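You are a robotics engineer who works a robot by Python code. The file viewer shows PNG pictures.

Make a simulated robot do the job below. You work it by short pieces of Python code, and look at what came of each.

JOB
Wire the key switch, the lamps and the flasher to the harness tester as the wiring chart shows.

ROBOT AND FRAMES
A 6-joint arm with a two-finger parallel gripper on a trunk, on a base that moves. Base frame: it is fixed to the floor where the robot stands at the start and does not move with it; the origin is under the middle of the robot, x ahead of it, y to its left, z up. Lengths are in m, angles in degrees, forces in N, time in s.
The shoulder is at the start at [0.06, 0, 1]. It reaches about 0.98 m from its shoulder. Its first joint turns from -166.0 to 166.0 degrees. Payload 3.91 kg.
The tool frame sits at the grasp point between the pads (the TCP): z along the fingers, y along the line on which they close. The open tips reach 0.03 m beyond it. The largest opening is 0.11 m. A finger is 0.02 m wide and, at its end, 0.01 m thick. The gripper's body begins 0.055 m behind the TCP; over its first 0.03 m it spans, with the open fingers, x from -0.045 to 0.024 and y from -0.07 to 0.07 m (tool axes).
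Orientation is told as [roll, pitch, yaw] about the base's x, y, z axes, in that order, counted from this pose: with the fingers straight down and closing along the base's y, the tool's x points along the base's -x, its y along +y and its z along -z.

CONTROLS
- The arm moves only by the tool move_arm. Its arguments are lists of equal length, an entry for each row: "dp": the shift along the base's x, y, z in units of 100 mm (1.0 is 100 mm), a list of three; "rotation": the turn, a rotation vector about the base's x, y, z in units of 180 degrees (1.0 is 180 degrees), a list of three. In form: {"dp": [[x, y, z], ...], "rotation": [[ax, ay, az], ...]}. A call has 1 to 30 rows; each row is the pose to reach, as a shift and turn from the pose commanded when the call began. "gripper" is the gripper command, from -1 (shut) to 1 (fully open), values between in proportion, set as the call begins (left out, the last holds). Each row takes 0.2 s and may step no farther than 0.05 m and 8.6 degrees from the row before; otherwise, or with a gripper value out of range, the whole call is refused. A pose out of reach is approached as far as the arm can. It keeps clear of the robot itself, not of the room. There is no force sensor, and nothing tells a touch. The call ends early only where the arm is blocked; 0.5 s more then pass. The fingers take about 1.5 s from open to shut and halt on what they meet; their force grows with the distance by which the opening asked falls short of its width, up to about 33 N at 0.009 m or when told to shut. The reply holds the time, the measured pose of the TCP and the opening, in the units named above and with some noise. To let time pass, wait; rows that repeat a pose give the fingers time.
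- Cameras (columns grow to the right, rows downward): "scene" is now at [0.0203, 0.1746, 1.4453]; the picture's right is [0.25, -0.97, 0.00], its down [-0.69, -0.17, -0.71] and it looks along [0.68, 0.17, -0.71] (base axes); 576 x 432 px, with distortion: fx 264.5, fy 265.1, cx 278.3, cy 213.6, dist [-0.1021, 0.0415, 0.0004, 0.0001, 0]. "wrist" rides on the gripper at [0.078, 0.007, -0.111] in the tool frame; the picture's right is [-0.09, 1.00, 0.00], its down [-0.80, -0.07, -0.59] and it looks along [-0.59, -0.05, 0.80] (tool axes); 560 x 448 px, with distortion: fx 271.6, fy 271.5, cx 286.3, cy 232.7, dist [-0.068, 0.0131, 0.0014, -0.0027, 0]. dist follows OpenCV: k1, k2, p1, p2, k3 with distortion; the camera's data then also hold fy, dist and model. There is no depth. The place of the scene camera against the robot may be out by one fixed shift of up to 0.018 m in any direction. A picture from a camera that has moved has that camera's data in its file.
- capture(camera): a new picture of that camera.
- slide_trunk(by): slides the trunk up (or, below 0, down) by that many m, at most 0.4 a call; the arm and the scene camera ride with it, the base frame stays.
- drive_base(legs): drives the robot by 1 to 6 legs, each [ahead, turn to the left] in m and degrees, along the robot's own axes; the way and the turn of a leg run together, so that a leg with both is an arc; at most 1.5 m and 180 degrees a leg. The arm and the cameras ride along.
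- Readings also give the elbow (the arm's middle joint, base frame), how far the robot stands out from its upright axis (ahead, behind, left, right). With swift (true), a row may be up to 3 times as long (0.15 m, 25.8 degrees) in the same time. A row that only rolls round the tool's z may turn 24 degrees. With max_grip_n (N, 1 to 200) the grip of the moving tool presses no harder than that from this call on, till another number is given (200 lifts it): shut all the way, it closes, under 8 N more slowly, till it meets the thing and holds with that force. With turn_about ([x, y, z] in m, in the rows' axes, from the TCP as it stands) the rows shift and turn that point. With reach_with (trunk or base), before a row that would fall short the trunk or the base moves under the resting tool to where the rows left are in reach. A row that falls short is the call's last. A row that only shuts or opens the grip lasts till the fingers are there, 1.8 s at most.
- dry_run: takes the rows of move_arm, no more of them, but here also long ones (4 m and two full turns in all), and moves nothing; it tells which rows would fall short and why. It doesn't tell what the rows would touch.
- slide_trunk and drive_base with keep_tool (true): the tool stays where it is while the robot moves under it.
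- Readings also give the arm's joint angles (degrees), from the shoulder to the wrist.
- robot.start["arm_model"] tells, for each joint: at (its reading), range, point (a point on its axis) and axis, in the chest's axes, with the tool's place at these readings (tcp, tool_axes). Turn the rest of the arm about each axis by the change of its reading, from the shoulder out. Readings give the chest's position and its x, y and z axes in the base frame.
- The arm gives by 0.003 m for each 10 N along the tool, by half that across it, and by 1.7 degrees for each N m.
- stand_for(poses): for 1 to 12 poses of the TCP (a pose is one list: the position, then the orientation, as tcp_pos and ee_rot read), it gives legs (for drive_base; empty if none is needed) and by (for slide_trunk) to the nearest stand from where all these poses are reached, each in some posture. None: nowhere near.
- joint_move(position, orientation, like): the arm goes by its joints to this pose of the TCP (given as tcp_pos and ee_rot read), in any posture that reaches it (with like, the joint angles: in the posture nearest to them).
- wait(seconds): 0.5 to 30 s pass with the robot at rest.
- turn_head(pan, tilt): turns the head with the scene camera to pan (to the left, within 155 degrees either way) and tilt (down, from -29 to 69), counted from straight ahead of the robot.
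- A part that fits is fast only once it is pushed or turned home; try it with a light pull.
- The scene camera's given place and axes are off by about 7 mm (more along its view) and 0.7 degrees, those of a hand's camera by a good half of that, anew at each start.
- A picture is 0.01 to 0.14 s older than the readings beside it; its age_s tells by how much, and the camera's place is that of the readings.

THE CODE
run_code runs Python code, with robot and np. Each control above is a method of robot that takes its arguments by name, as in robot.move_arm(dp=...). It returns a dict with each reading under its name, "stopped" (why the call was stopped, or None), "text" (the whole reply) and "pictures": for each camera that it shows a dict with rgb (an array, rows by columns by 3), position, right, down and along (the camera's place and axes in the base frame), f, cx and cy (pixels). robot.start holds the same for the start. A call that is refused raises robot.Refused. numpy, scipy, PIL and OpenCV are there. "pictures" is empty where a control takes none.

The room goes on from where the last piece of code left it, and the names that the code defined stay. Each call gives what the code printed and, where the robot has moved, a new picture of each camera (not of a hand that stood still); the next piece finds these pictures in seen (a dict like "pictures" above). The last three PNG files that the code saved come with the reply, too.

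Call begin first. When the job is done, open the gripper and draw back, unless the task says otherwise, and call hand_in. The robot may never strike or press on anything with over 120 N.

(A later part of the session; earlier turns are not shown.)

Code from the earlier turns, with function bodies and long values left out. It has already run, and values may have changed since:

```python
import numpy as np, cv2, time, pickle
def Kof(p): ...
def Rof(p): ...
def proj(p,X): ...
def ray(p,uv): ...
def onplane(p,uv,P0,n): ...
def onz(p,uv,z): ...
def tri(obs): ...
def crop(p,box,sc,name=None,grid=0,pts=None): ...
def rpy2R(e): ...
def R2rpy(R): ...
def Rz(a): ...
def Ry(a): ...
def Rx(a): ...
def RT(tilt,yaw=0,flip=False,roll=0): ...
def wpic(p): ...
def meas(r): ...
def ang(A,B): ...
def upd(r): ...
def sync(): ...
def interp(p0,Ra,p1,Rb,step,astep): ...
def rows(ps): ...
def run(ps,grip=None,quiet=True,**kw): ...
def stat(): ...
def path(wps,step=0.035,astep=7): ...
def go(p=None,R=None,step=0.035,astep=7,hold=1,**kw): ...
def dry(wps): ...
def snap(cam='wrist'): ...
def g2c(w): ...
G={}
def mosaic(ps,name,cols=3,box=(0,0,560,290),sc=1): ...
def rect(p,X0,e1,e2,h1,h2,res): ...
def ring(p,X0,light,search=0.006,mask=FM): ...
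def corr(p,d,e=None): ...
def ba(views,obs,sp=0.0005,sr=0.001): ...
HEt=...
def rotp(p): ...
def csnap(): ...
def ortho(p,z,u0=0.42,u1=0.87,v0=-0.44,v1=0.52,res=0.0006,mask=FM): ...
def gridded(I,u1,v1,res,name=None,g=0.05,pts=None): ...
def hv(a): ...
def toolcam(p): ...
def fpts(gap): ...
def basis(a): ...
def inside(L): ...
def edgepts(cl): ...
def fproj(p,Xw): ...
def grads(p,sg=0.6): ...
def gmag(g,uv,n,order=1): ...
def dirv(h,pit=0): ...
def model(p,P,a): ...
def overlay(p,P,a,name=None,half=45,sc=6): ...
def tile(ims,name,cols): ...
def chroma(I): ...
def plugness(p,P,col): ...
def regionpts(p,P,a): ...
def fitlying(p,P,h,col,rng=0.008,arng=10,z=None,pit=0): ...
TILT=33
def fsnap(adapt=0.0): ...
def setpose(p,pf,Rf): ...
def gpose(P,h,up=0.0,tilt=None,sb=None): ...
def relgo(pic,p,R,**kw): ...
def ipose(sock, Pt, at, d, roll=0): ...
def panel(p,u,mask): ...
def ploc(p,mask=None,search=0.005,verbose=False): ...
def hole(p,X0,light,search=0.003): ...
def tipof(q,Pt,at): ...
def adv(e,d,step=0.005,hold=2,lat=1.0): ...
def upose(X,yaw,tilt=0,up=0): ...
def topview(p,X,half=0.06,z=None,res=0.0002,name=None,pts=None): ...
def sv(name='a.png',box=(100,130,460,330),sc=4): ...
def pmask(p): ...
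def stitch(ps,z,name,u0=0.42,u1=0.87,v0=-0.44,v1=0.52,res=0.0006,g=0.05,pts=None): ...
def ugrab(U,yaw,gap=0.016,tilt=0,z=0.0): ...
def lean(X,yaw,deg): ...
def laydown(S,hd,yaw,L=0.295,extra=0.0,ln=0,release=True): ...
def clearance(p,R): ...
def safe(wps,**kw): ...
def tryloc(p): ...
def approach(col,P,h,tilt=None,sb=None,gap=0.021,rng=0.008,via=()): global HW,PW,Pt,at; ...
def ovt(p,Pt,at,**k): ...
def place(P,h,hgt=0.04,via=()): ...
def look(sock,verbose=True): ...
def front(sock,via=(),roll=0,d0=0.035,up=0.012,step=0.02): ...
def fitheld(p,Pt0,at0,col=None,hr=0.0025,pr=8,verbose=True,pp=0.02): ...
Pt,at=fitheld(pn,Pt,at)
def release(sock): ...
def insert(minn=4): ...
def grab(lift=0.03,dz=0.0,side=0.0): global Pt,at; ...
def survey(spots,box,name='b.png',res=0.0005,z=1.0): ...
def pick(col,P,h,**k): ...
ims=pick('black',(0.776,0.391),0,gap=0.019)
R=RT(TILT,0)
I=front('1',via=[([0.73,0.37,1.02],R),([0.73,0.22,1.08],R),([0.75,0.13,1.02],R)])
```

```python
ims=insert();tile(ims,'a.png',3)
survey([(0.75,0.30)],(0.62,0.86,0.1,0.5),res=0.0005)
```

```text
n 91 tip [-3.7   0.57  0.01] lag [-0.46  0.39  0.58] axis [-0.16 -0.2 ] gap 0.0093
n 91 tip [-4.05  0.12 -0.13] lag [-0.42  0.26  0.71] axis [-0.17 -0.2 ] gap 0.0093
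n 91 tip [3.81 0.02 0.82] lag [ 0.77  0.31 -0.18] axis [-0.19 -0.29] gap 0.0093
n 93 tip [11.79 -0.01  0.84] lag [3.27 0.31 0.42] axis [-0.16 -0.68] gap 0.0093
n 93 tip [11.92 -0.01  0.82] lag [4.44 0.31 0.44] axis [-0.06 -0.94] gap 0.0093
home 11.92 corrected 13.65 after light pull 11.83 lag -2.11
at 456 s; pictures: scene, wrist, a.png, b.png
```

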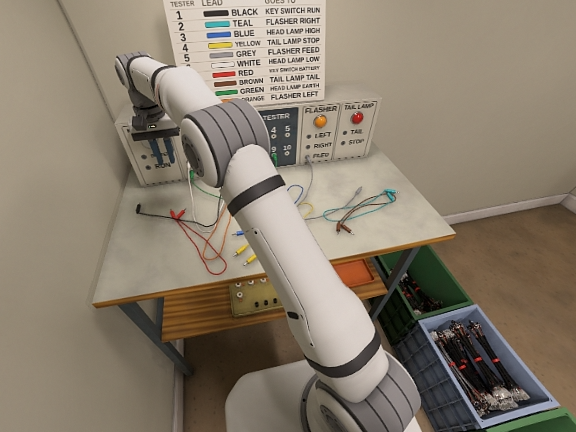

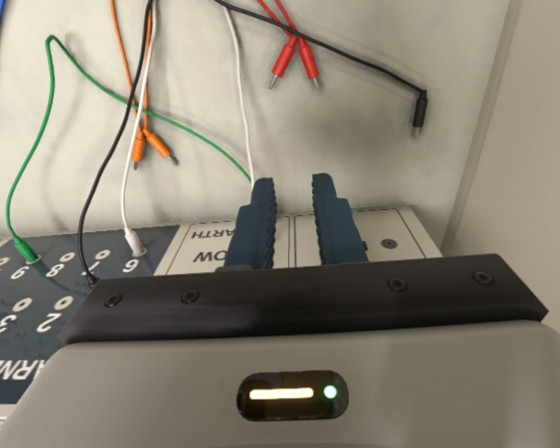

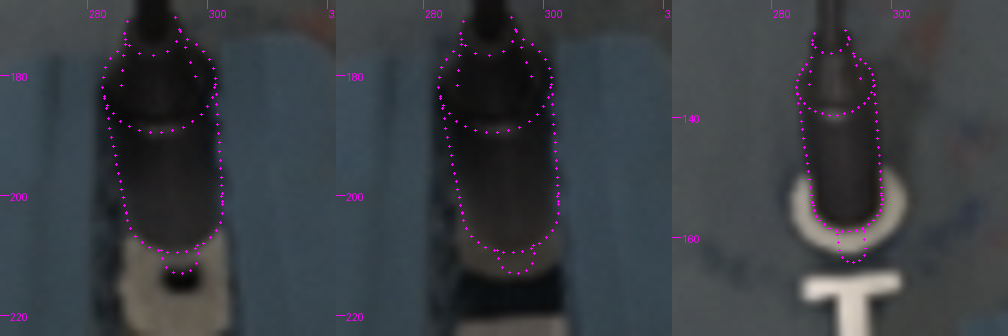

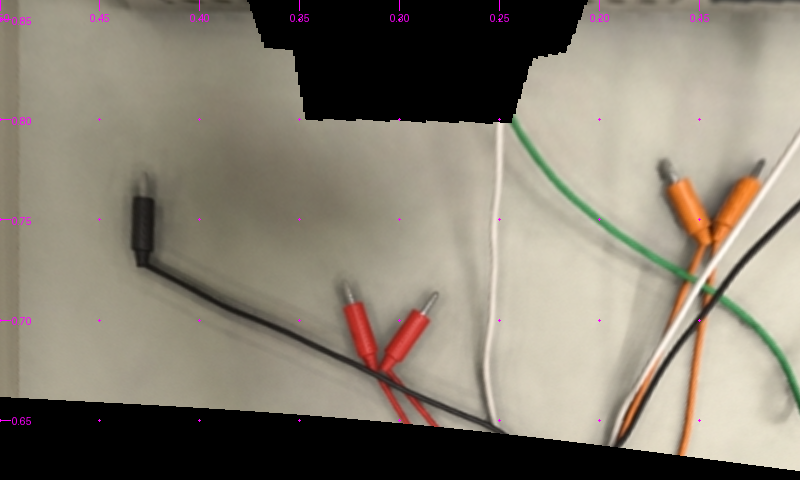

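```python
safe([upose([0.7135,0.40],62,0,0.08)],hold=0)
I=ugrab([0.7135,0.40],62)
safe([upose([0.712,0.355],62,0,0.012),upose([0.715,0.33],62,0,0.012)],step=0.008,hold=2)
go(grip=g2c(0.02),hold=4);go(G['p']+[0,0,0.06],step=0.01,hold=0)
survey([(0.75,0.27)],(0.62,0.86,0.1,0.5),res=0.0005)
```

```text
gap 0.0016
at 474 s; pictures: scene, wrist, b.png
```

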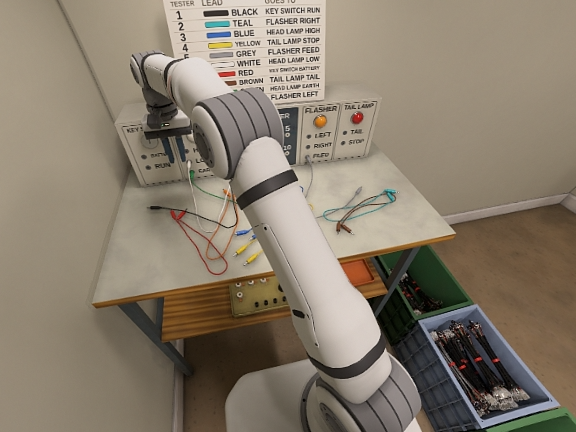

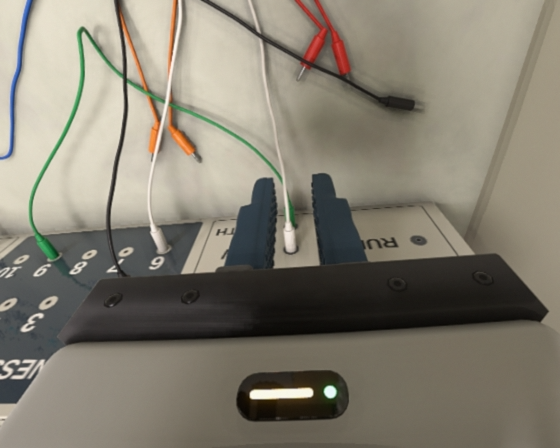

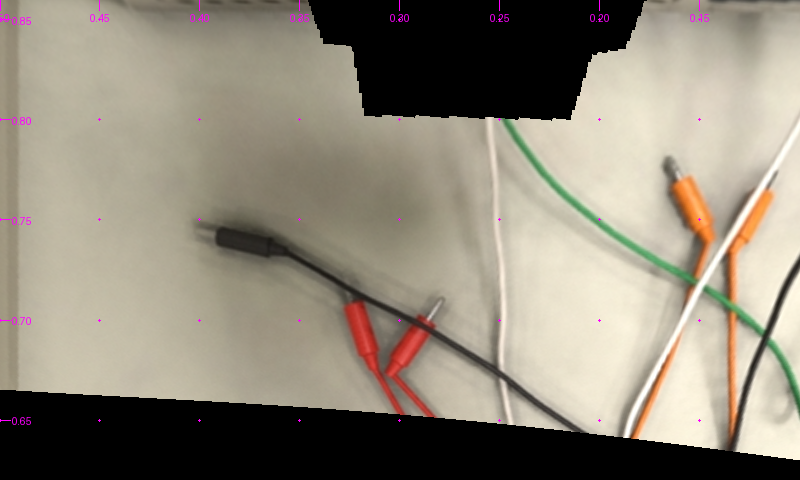

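```python
ims=pick('black',(0.742,0.390),77)
I=front('RUN',via=[([0.72,0.34,1.02],RT(TILT,55)),([0.72,0.33,1.14],RT(TILT,15)),([0.75,0.375,1.0],RT(TILT,0))])
fitheld(fsnap(),*G['P0'])
tile(ims+[I],'a.png',3)
```

```text
{'wall': 0.127, 'panel': 0.053, 'table': 0.057}
hover [0.7421 0.3878 0.8253] 77.4 0.94 n 11
low   [0.7418 0.3866 0.8253] 77.4 0.81 n None
down  [0.7423 0.3866 0.8253] 76.8 0.7 corner z 1.42 Pt [-10.46  -0.24  39.03] [-0.8384 -0.0096  0.545 ] n 1
gap 0.0094
held: dh mm 2.15 pitch -2.0 tip dz 0.96 s 5.8
n 27 tip [-15.53   0.27   0.01] lag [ 0.42 -0.25  0.01] axis [-0.04  0.24] gap 0.0094
hole (array([ 0., -0., -0.]), 0.9022777676582336) q [-36.0, 44.5, 0.0, 67.9, -30.3, 41.8, 54.4] {'wall': 0.036, 'panel': 0.031, 'table': 0.119}
held: dh mm 1.95 pitch -1.75 tip dz 0.91 s 5.21
at 490 s; pictures: scene, wrist, a.png
```

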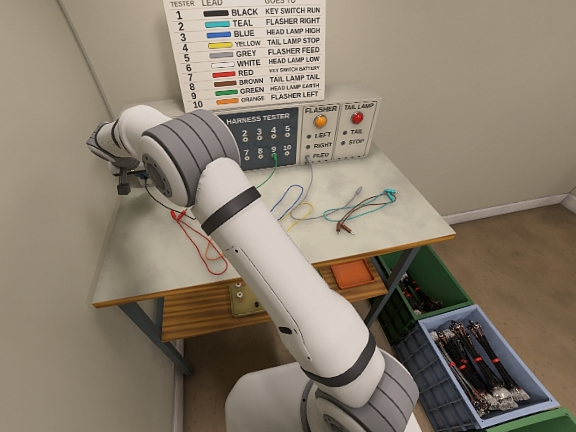

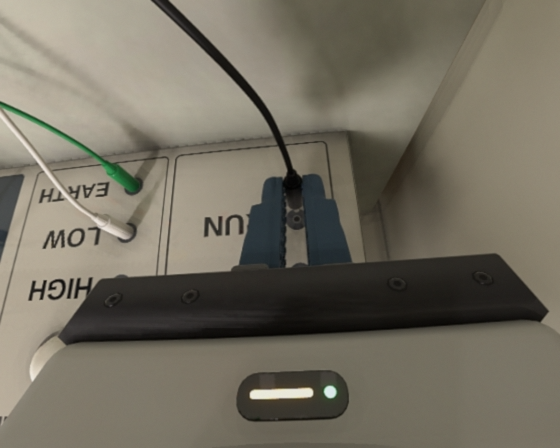

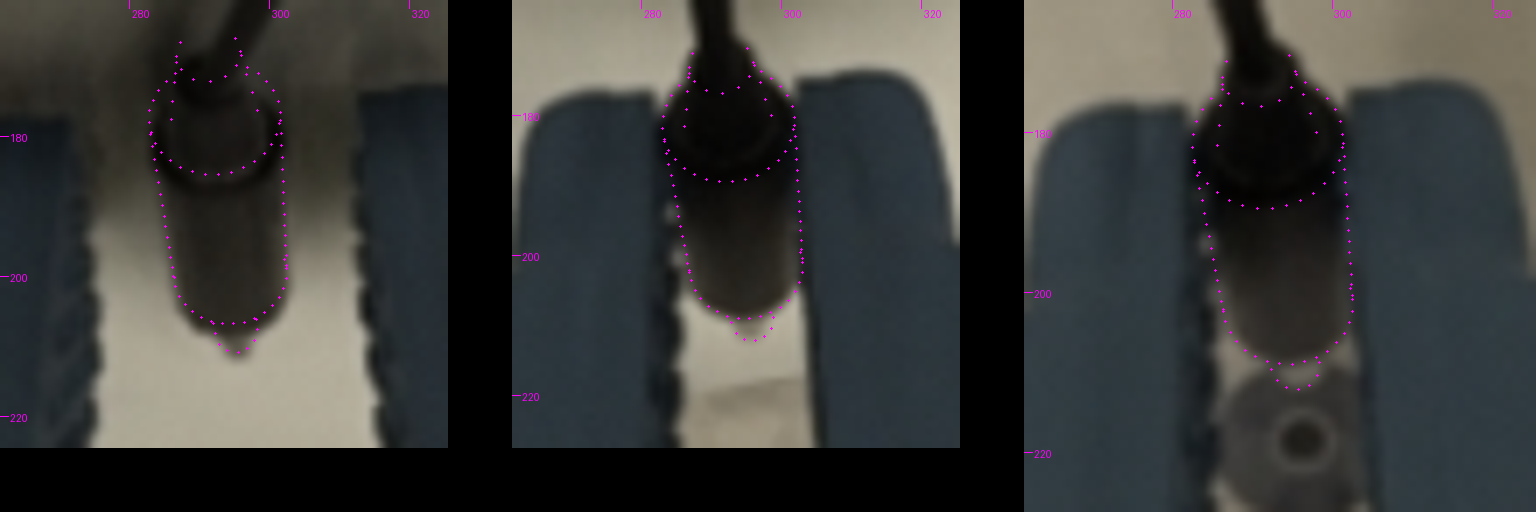

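```python
def heldest(p,P0,a0):
    P1,a1=fitheld(p,P0,a0)
    n0=np.cross(a0,[0,1.,0]);n0*=-np.sign(n0[2])
    if abs(a1@n0)<np.radians(2.6): P1,a1=fitheld(p,P0,a0,pr=0,pp=5,verbose=False)
    M=P1-0.02*a1;dh=(M-(P0-0.02*a0))@n0;r=M-HEt;r[1]=0;r/=np.linalg.norm(r)
    k=np.clip(0.7*dh,-0.001,0.001)/-(r@n0);P1=P1+k*r;P1[1]=-0.00025
    print('  dh',round(dh*1000,2),'-> Pt',(P1*1000).round(2))
    return P1,a1
def pick(col,P,h,**k):
    global Pt,at
    side=k.pop('side',0.0)
    ims=approach(col,P,h,**k);return take(side)
def take(side=0.0):
    global Pt,at
    ims=grab(side=side);Pt,at=heldest(G['p5'],*G['P0'])
    return [ims[0],ovt(G['p5'],Pt,at,half=32,sc=7)]
Pt,at=heldest(G['p5'],*G['P0'])
go(*ipose('RUN',Pt,at,0.015),hold=2)
ims=insert();tile(ims,'a.png',3)
survey([(0.75,0.28),(0.60,0.33)],(0.44,0.86,0.0,0.5),res=0.0006)
```

```text
held: dh mm 2.15 pitch -2.0 tip dz 0.96 s 5.8
  dh 1.45 -> Pt [-12.15  -0.25  39.59]
n 28 tip [-3.98 -0.05  0.  ] lag [ 0.16 -0.47 -0.28] axis [ 0.02 -0.  ] gap 0.0094
n 28 tip [ 3.91 -0.23  0.43] lag [ 1.26 -0.26 -0.71] axis [ 0.1  -0.13] gap 0.0094
n 26 tip [13.22 -0.16  0.43] lag [ 3.24 -0.48 -0.41] axis [-0.03 -0.38] gap 0.0094
n 27 tip [13.15 -0.14  0.4 ] lag [ 4.61 -0.5  -0.38] axis [-0.05 -0.6 ] gap 0.0094
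home 13.15 corrected 13.99 after light pull 13.29 lag -2.34
at 507 s; pictures: scene, wrist, a.png, b.png
```

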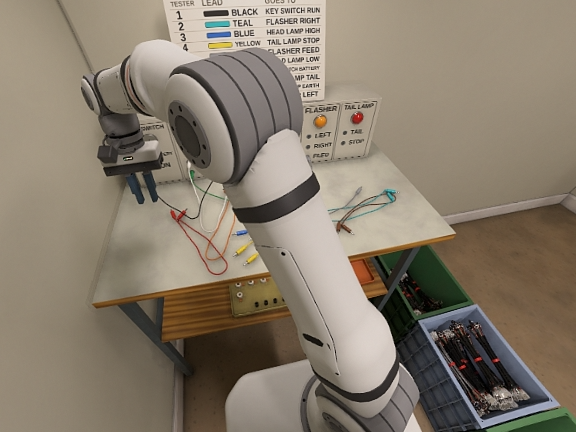

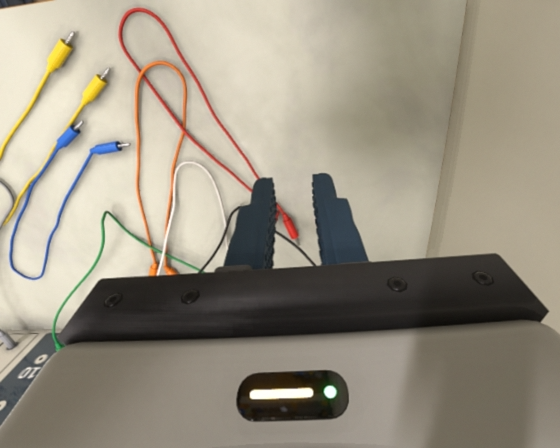

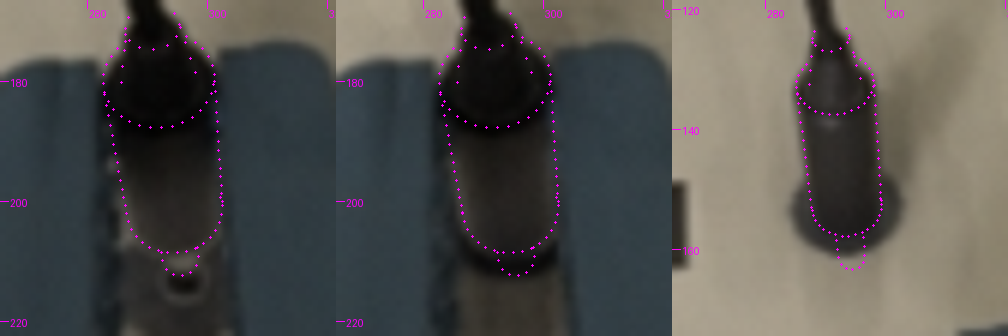

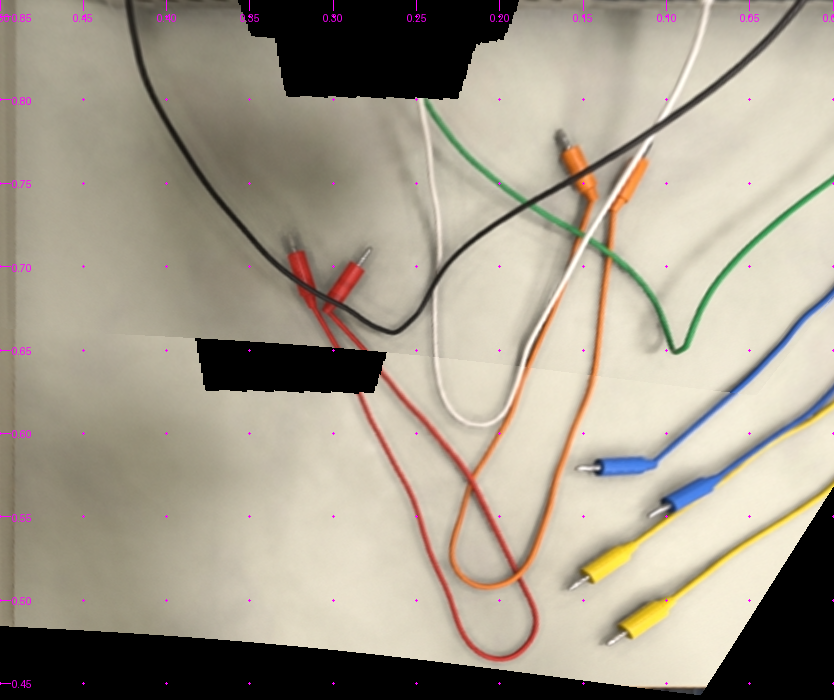

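```python
safe([upose([0.465,0.2],90,0,0.10)],hold=2);p=fsnap(0.2);I0=topview(p,[0.47,0.2],half=0.05,pts=[[0.4655,0.2]])
I=ugrab([0.4655,0.2],90)
safe([([0.47,0.21,0.98],RT(0,90))],step=0.012,hold=2);a=fsnap()
safe([([0.50,0.22,1.10],RT(0,90))],step=0.012,hold=2);a2=fsnap()
safe([([0.53,0.23,1.21],RT(0,90))],step=0.012,hold=5);stat()
tile([I0]+[crop(x,(0,0,560,280),1.0) for x in(a,a2)],'a.png',3)
```

```text
gap 0.0012
t 524.6 p [0.529  0.23   1.2086] err mm [-1.0292 -0.0061 -1.4   ] rot [-0.1  -0.1   0.07] gap 0.0011 q [-30.7, 7.9, 0.0, 74.1, -0.1, 98.0, -59.4]
at 525 s; pictures: scene, wrist, a.png
```

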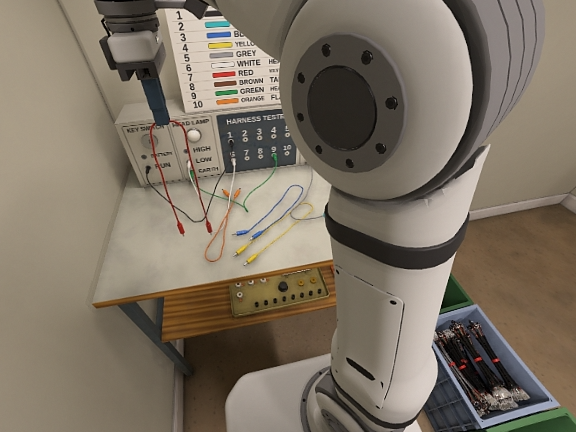

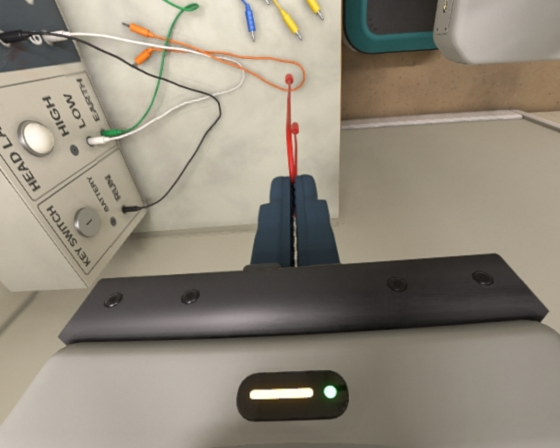

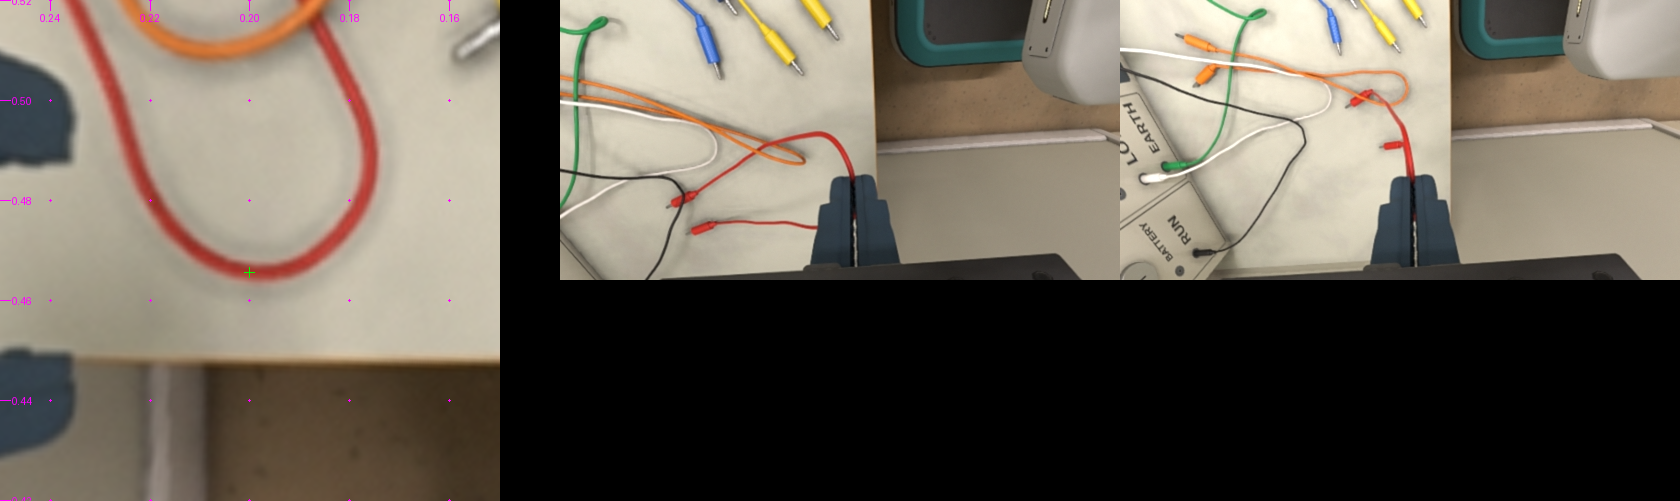

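```python
laydown([0.65,0.425],-123,147,ln=25,extra=0.02)
safe([([0.56,0.25,1.0],RT(0,60))],hold=0)
survey([(0.61,0.28)],(0.44,0.76,0.05,0.5),res=0.0005)
```

```text
at 549 s; pictures: scene, wrist, b.png
```

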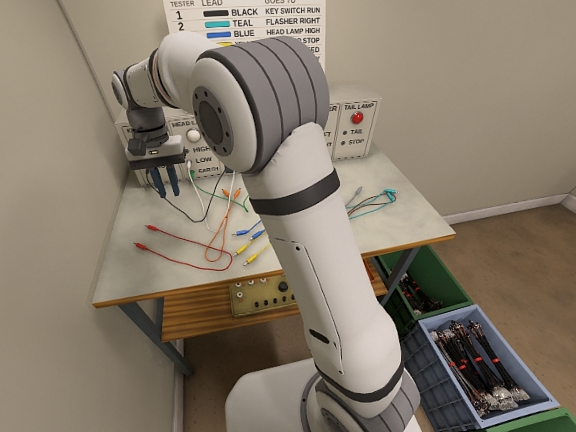

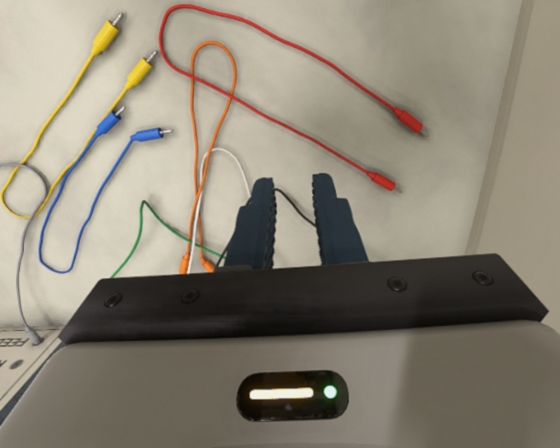

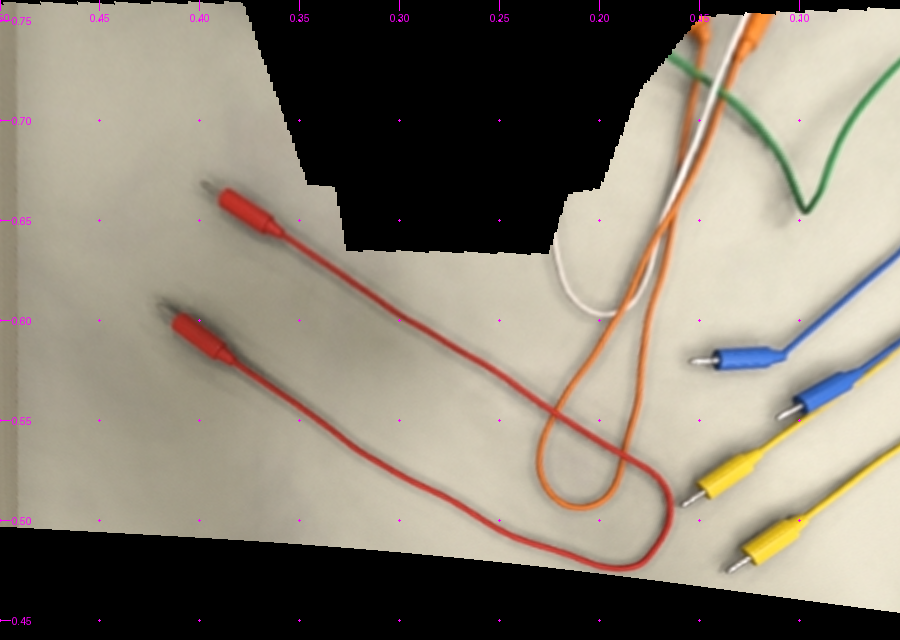

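```python
ims=pick('red',(0.661,0.388),56)
I=front('7',via=[([0.62,0.33,1.02],RT(TILT,45)),([0.66,0.16,1.10],RT(TILT,15)),([0.74,0.06,1.0],RT(TILT,0))])
fitheld(fsnap(),*G['P0'])
tile(ims+[I],'a.png',3)
```

```text
{'wall': 0.099, 'panel': 0.156, 'table': 0.057}
hover [0.6615 0.3871 0.8253] 57.2 1.08 n None
low   [0.6608 0.386  0.8253] 57.0 1.02 n None
down  [0.6615 0.3877 0.8253] 56.9 1.02 corner z 1.26 Pt [-12.74   0.19  40.32] [-0.8384 -0.0052  0.545 ] n 0
gap 0.0092
held: dh mm 0.5 pitch -0.25 tip dz 0.35 s 6.82
held: dh mm 0.5 pitch -0.25 tip dz 0.35 s 6.82
  dh 0.5 -> Pt [-13.34  -0.25  40.53]
n 35 tip [-14.64   0.2   -0.91] lag [-0.49 -0.34  0.76] axis [-0.01 -0.16] gap 0.0092
hole (array([ 0.    , -0.    , -0.0002]), 0.8944324254989624) q [-7.8, 29.0, 0.0, 97.2, -12.1, 21.6, 17.6] {'wall': 0.354, 'panel': 0.03, 'table': 0.111}
held: dh mm 0.3 pitch 2.5 tip dz 1.78 s 5.95
at 568 s; pictures: scene, wrist, a.png
```

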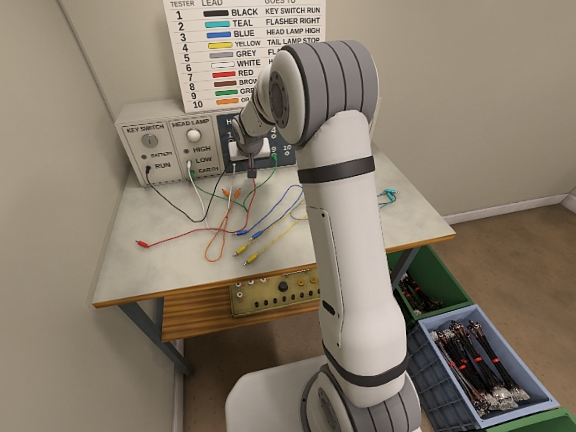

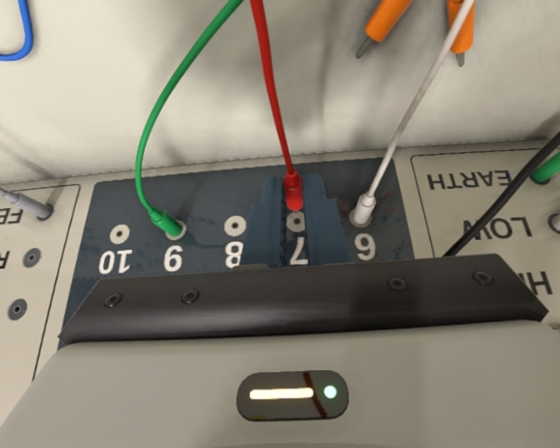

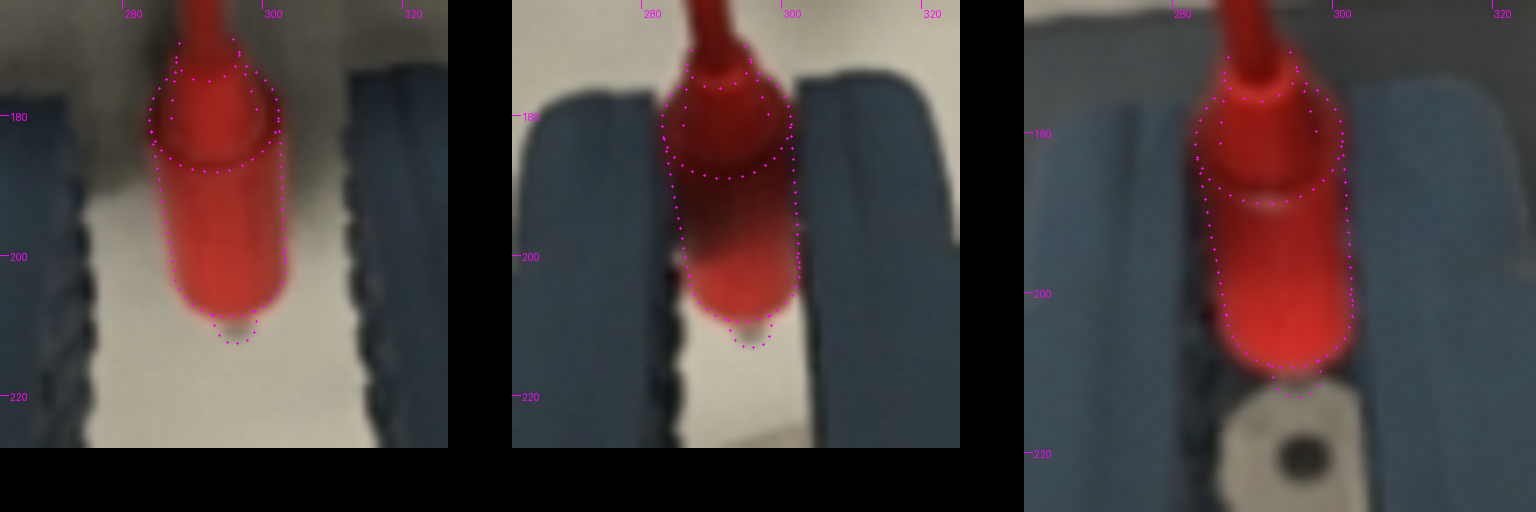

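```python
ims=insert();tile(ims,'a.png',3)
survey([(0.62,0.26)],(0.44,0.76,0.0,0.5),res=0.0006)
```

```text
n 36 tip [-4.31  0.08 -0.12] lag [-0.42 -0.16  0.47] axis [ 0.01 -0.19] gap 0.0092
n 34 tip [ 4.88 -0.04 -0.66] lag [-0.3  -0.08  1.07] axis [ 0.05 -0.26] gap 0.0092
n 35 tip [15.85 -0.04 -0.6 ] lag [ 2.32 -0.13  0.59] axis [-0.21 -0.29] gap 0.0092
n 35 tip [15.87 -0.04 -0.66] lag [ 3.6  -0.14  0.64] axis [-0.19 -0.48] gap 0.0092
home 15.87 corrected 14.5 after light pull 15.87 lag -2.2
at 585 s; pictures: scene, wrist, a.png, b.png
```

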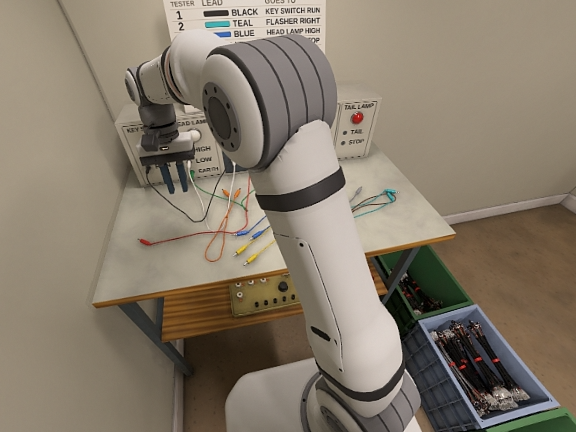

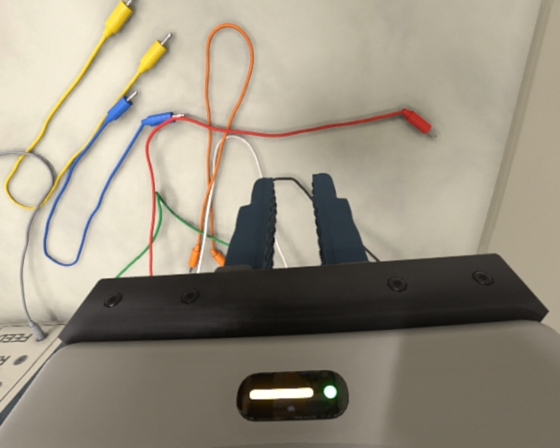

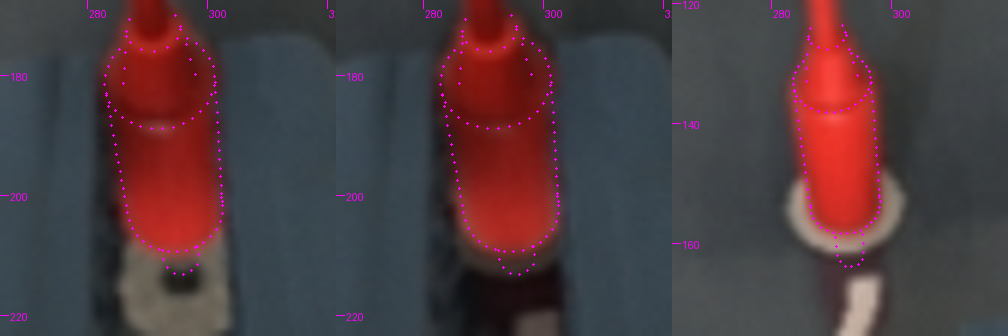

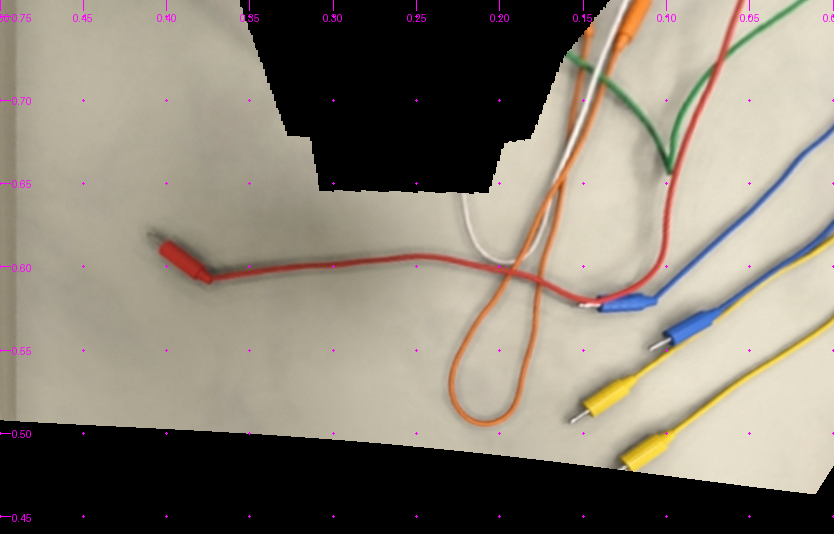

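```python
ims=pick('red',(0.611,0.402),53)
I=front('BAT',via=[([0.62,0.33,1.02],RT(TILT,45)),([0.70,0.29,1.17],RT(TILT,15)),([0.75,0.375,1.04],RT(TILT,0))])
fitheld(fsnap(),*G['P0'])
tile(ims+[I],'a.png',3)
```

```text
{'wall': 0.081, 'panel': 0.21, 'table': 0.057}
hover [0.6116 0.3999 0.8253] 53.5 1.1 n None
low   [0.6118 0.3996 0.8253] 53.4 1.01 n None
down  [0.6115 0.4003 0.8253] 53.7 1.0 corner z 0.52 Pt [-11.92   0.05  38.92] [-0.8381  0.0044  0.5454] n 0
gap 0.0093
held: dh mm 0.7 pitch -1.25 tip dz -0.04 s 6.49
held: dh mm 0.7 pitch -1.25 tip dz -0.04 s 6.49
  dh 0.3 -> Pt [-12.28  -0.25  39.04]
n 55 tip [-14.43   0.64  -0.29] lag [-0.68 -0.3   0.16] axis [ 0.04 -0.21] gap 0.0098
hole (array([ 0.    ,  0.0002, -0.0002]), 0.8659615516662598) q [-35.7, 43.8, 0.0, 61.9, -24.7, 49.3, 47.8] {'wall': 0.035, 'panel': 0.028, 'table': 0.166}
held: dh mm 0.65 pitch -1.25 tip dz -0.09 s 5.52
at 601 s; pictures: scene, wrist, a.png
```

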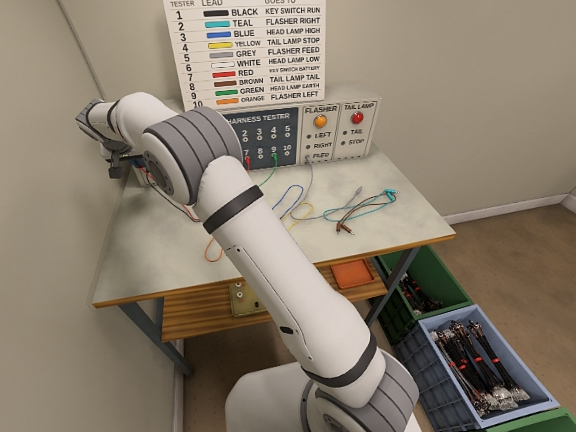

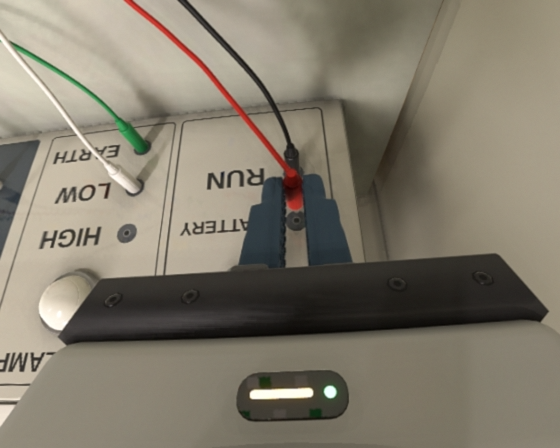

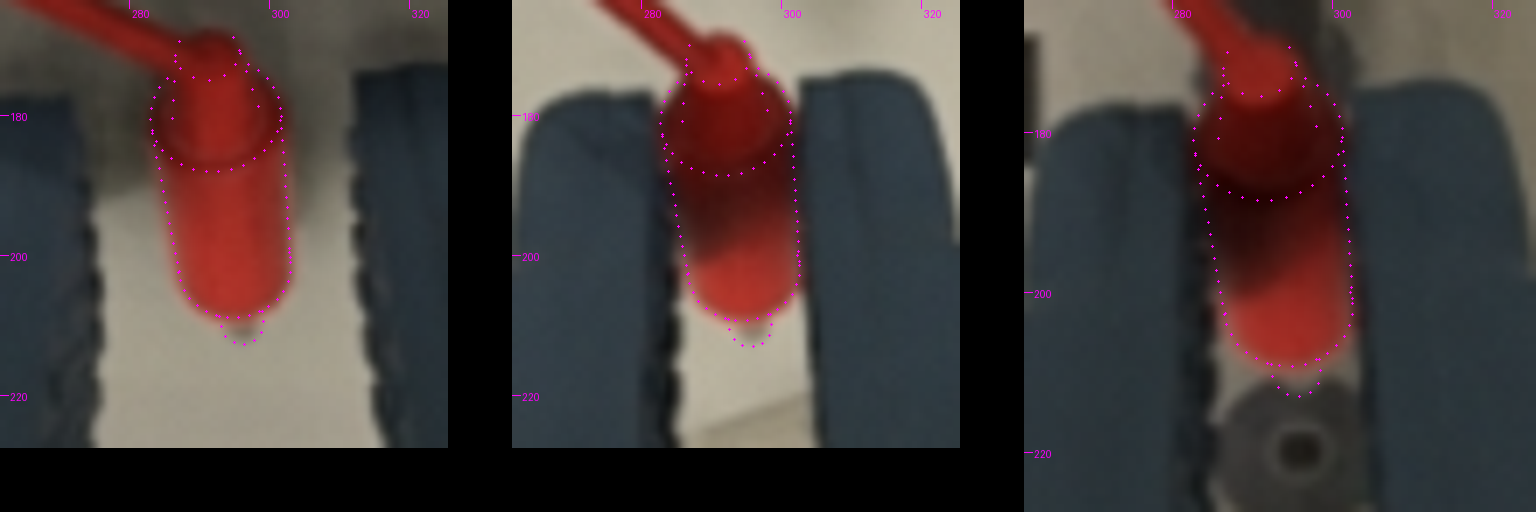

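```python
ims=insert();tile(ims,'a.png',3)
survey([(0.74,0.26),(0.60,0.26),(0.60,0.05),(0.75,0.05),(0.75,-0.15),(0.74,-0.3),(0.62,-0.33),(0.6,-0.15)],(0.44,0.86,-0.46,0.5),res=0.0006)
```

```text
n 56 tip [-3.85 -0.13  0.83] lag [-0.87 -0.27  0.07] axis [ 0.06 -0.26] gap 0.0098
n 56 tip [-3.62 -0.79 -0.29] lag [-1.25  0.52  0.37] axis [ 0.04 -0.2 ] gap 0.0098
n 58 tip [-4.5  -0.01  0.29] lag [-0.75  0.54  0.07] axis [ 0.06 -0.26] gap 0.0098
n 58 tip [ 4.25  0.02 -0.17] lag [0.01 0.5  0.39] axis [-0.13 -0.28] gap 0.0098
n 57 tip [14.14  0.21 -0.13] lag [2.66 0.34 0.13] axis [-0.03 -0.75] gap 0.0098
n 57 tip [14.2   0.21 -0.15] lag [3.9  0.34 0.15] axis [-0.06 -0.82] gap 0.0098
home 14.2 corrected 13.9 after light pull 14.24 lag -2.24
at 629 s; pictures: scene, wrist, a.png, b.png
```

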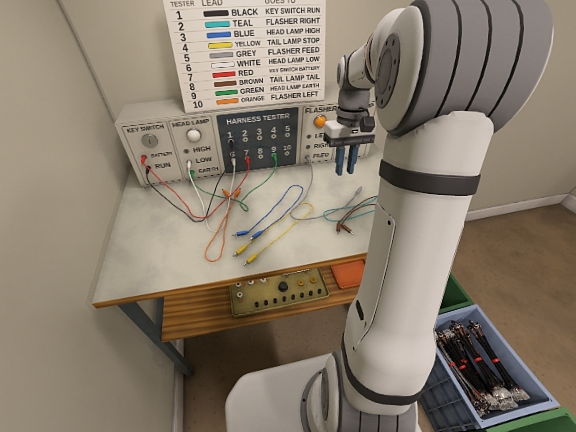

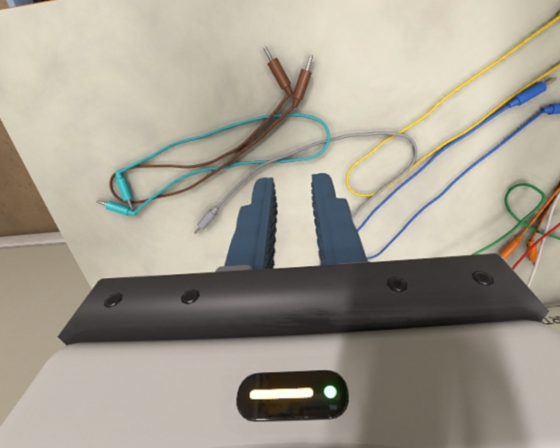

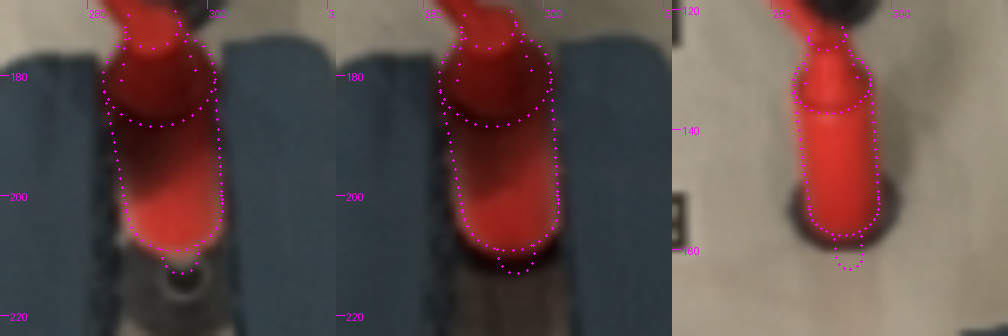

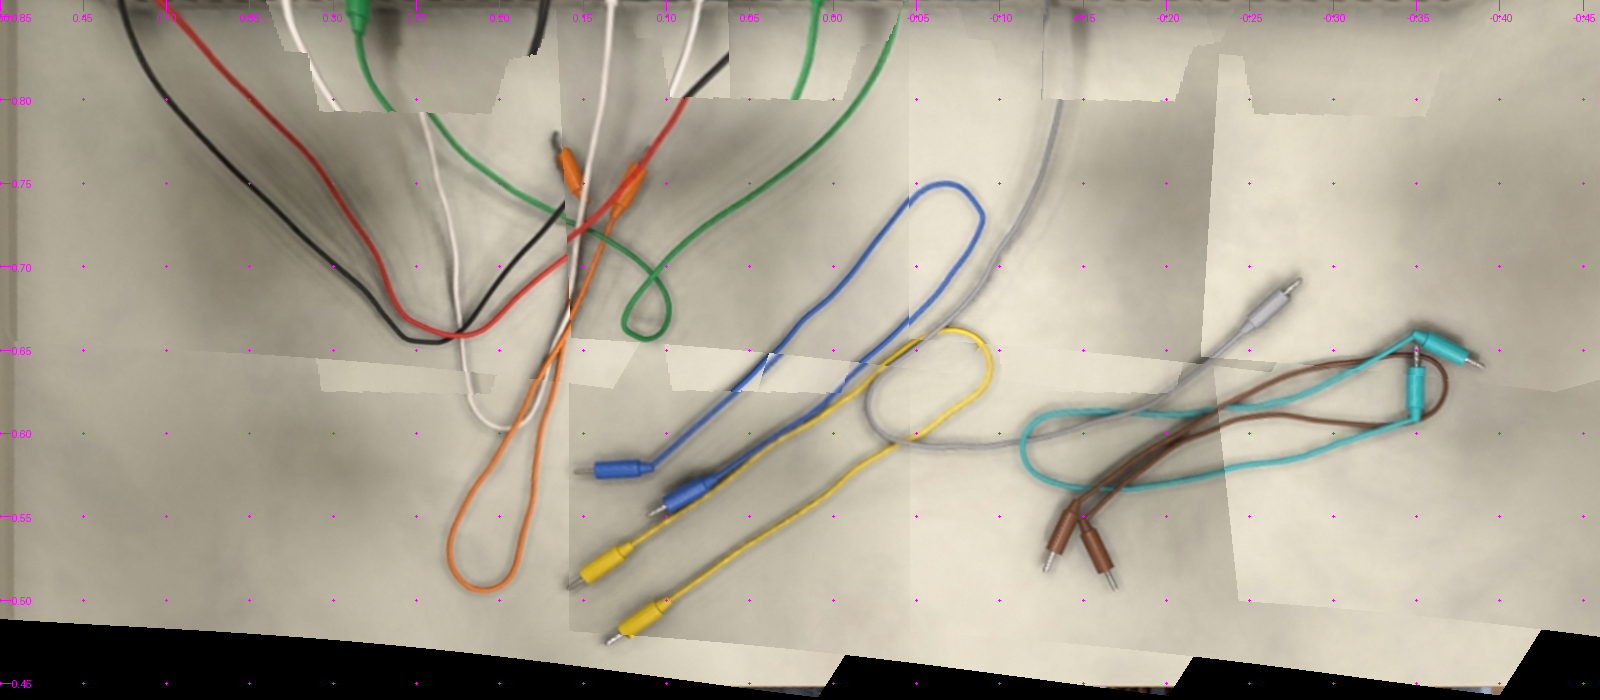

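```python
U=[0.573,-0.123]
safe([upose(np.array(U)+0.04*hv(-125)[:2],-125,0,0.06)]);p=fsnap(0.2)
topview(p,U,half=0.05,name='a.png',pts=[U])
```

```text
at 634 s; pictures: scene, wrist, a.png
```

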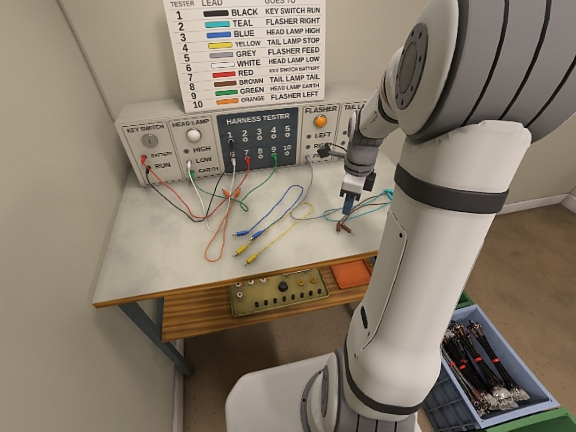

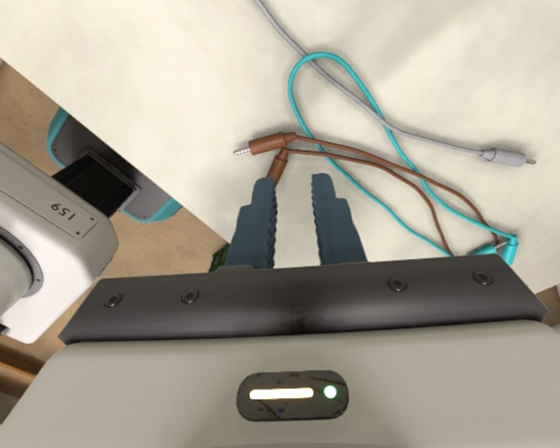

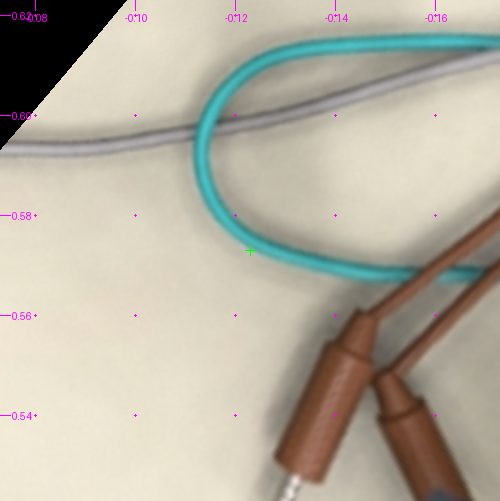

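```python
I=ugrab([0.573,-0.1255],-115,gap=0.014)
R=RT(0,-115)
safe([([0.61,-0.15,0.98],R)],step=0.01,hold=2);a=fsnap()
safe([([0.63,-0.2,1.10],R)],step=0.01,hold=2);a2=fsnap()
safe([([0.62,-0.2,1.21],R)],step=0.01,hold=5);stat()
tile([crop(x,(0,0,560,280),1.4) for x in(a,a2)],'a.png',2)
```

```text
gap 0.0018
t 650.8 p [ 0.6189 -0.1997  1.2084] err mm [-1.0876  0.3336 -1.6   ] rot [ 0.19 -0.31 -0.13] gap 0.0017 q [22.6, 18.6, 0.0, 59.5, 0.3, 101.6, 92.6]
at 651 s; pictures: scene, wrist, a.png
```

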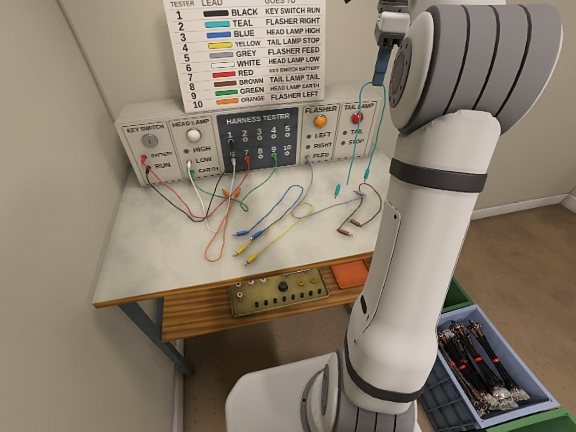

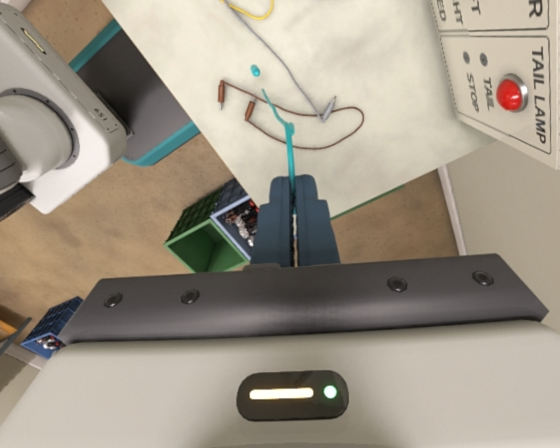

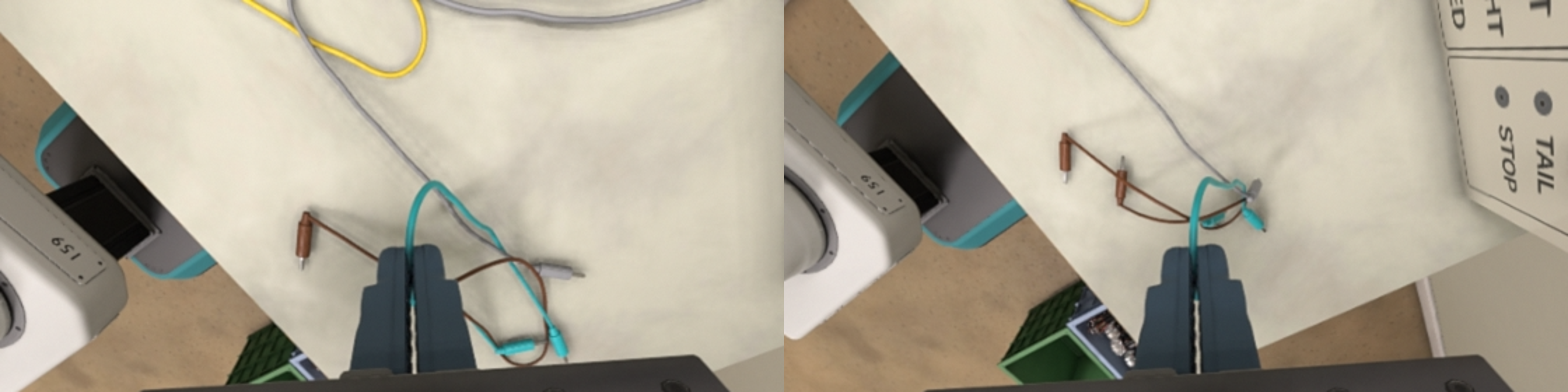

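```python
safe([lean([0.58,0.0,1.19],0,5)],step=0.02,astep=5,hold=0)
safe([lean([0.60,0.28,1.18],110,20)],step=0.02,astep=5,hold=3)
laydown([0.65,0.425],-123,147,ln=25,extra=0.02)
safe([([0.56,0.25,1.0],RT(0,60))],hold=0)
survey([(0.61,0.28),(0.62,-0.14),(0.74,-0.17),(0.74,-0.33),(0.62,-0.33)],(0.44,0.86,-0.46,0.5),res=0.0006)
```

```text
at 706 s; pictures: scene, wrist, b.png
```

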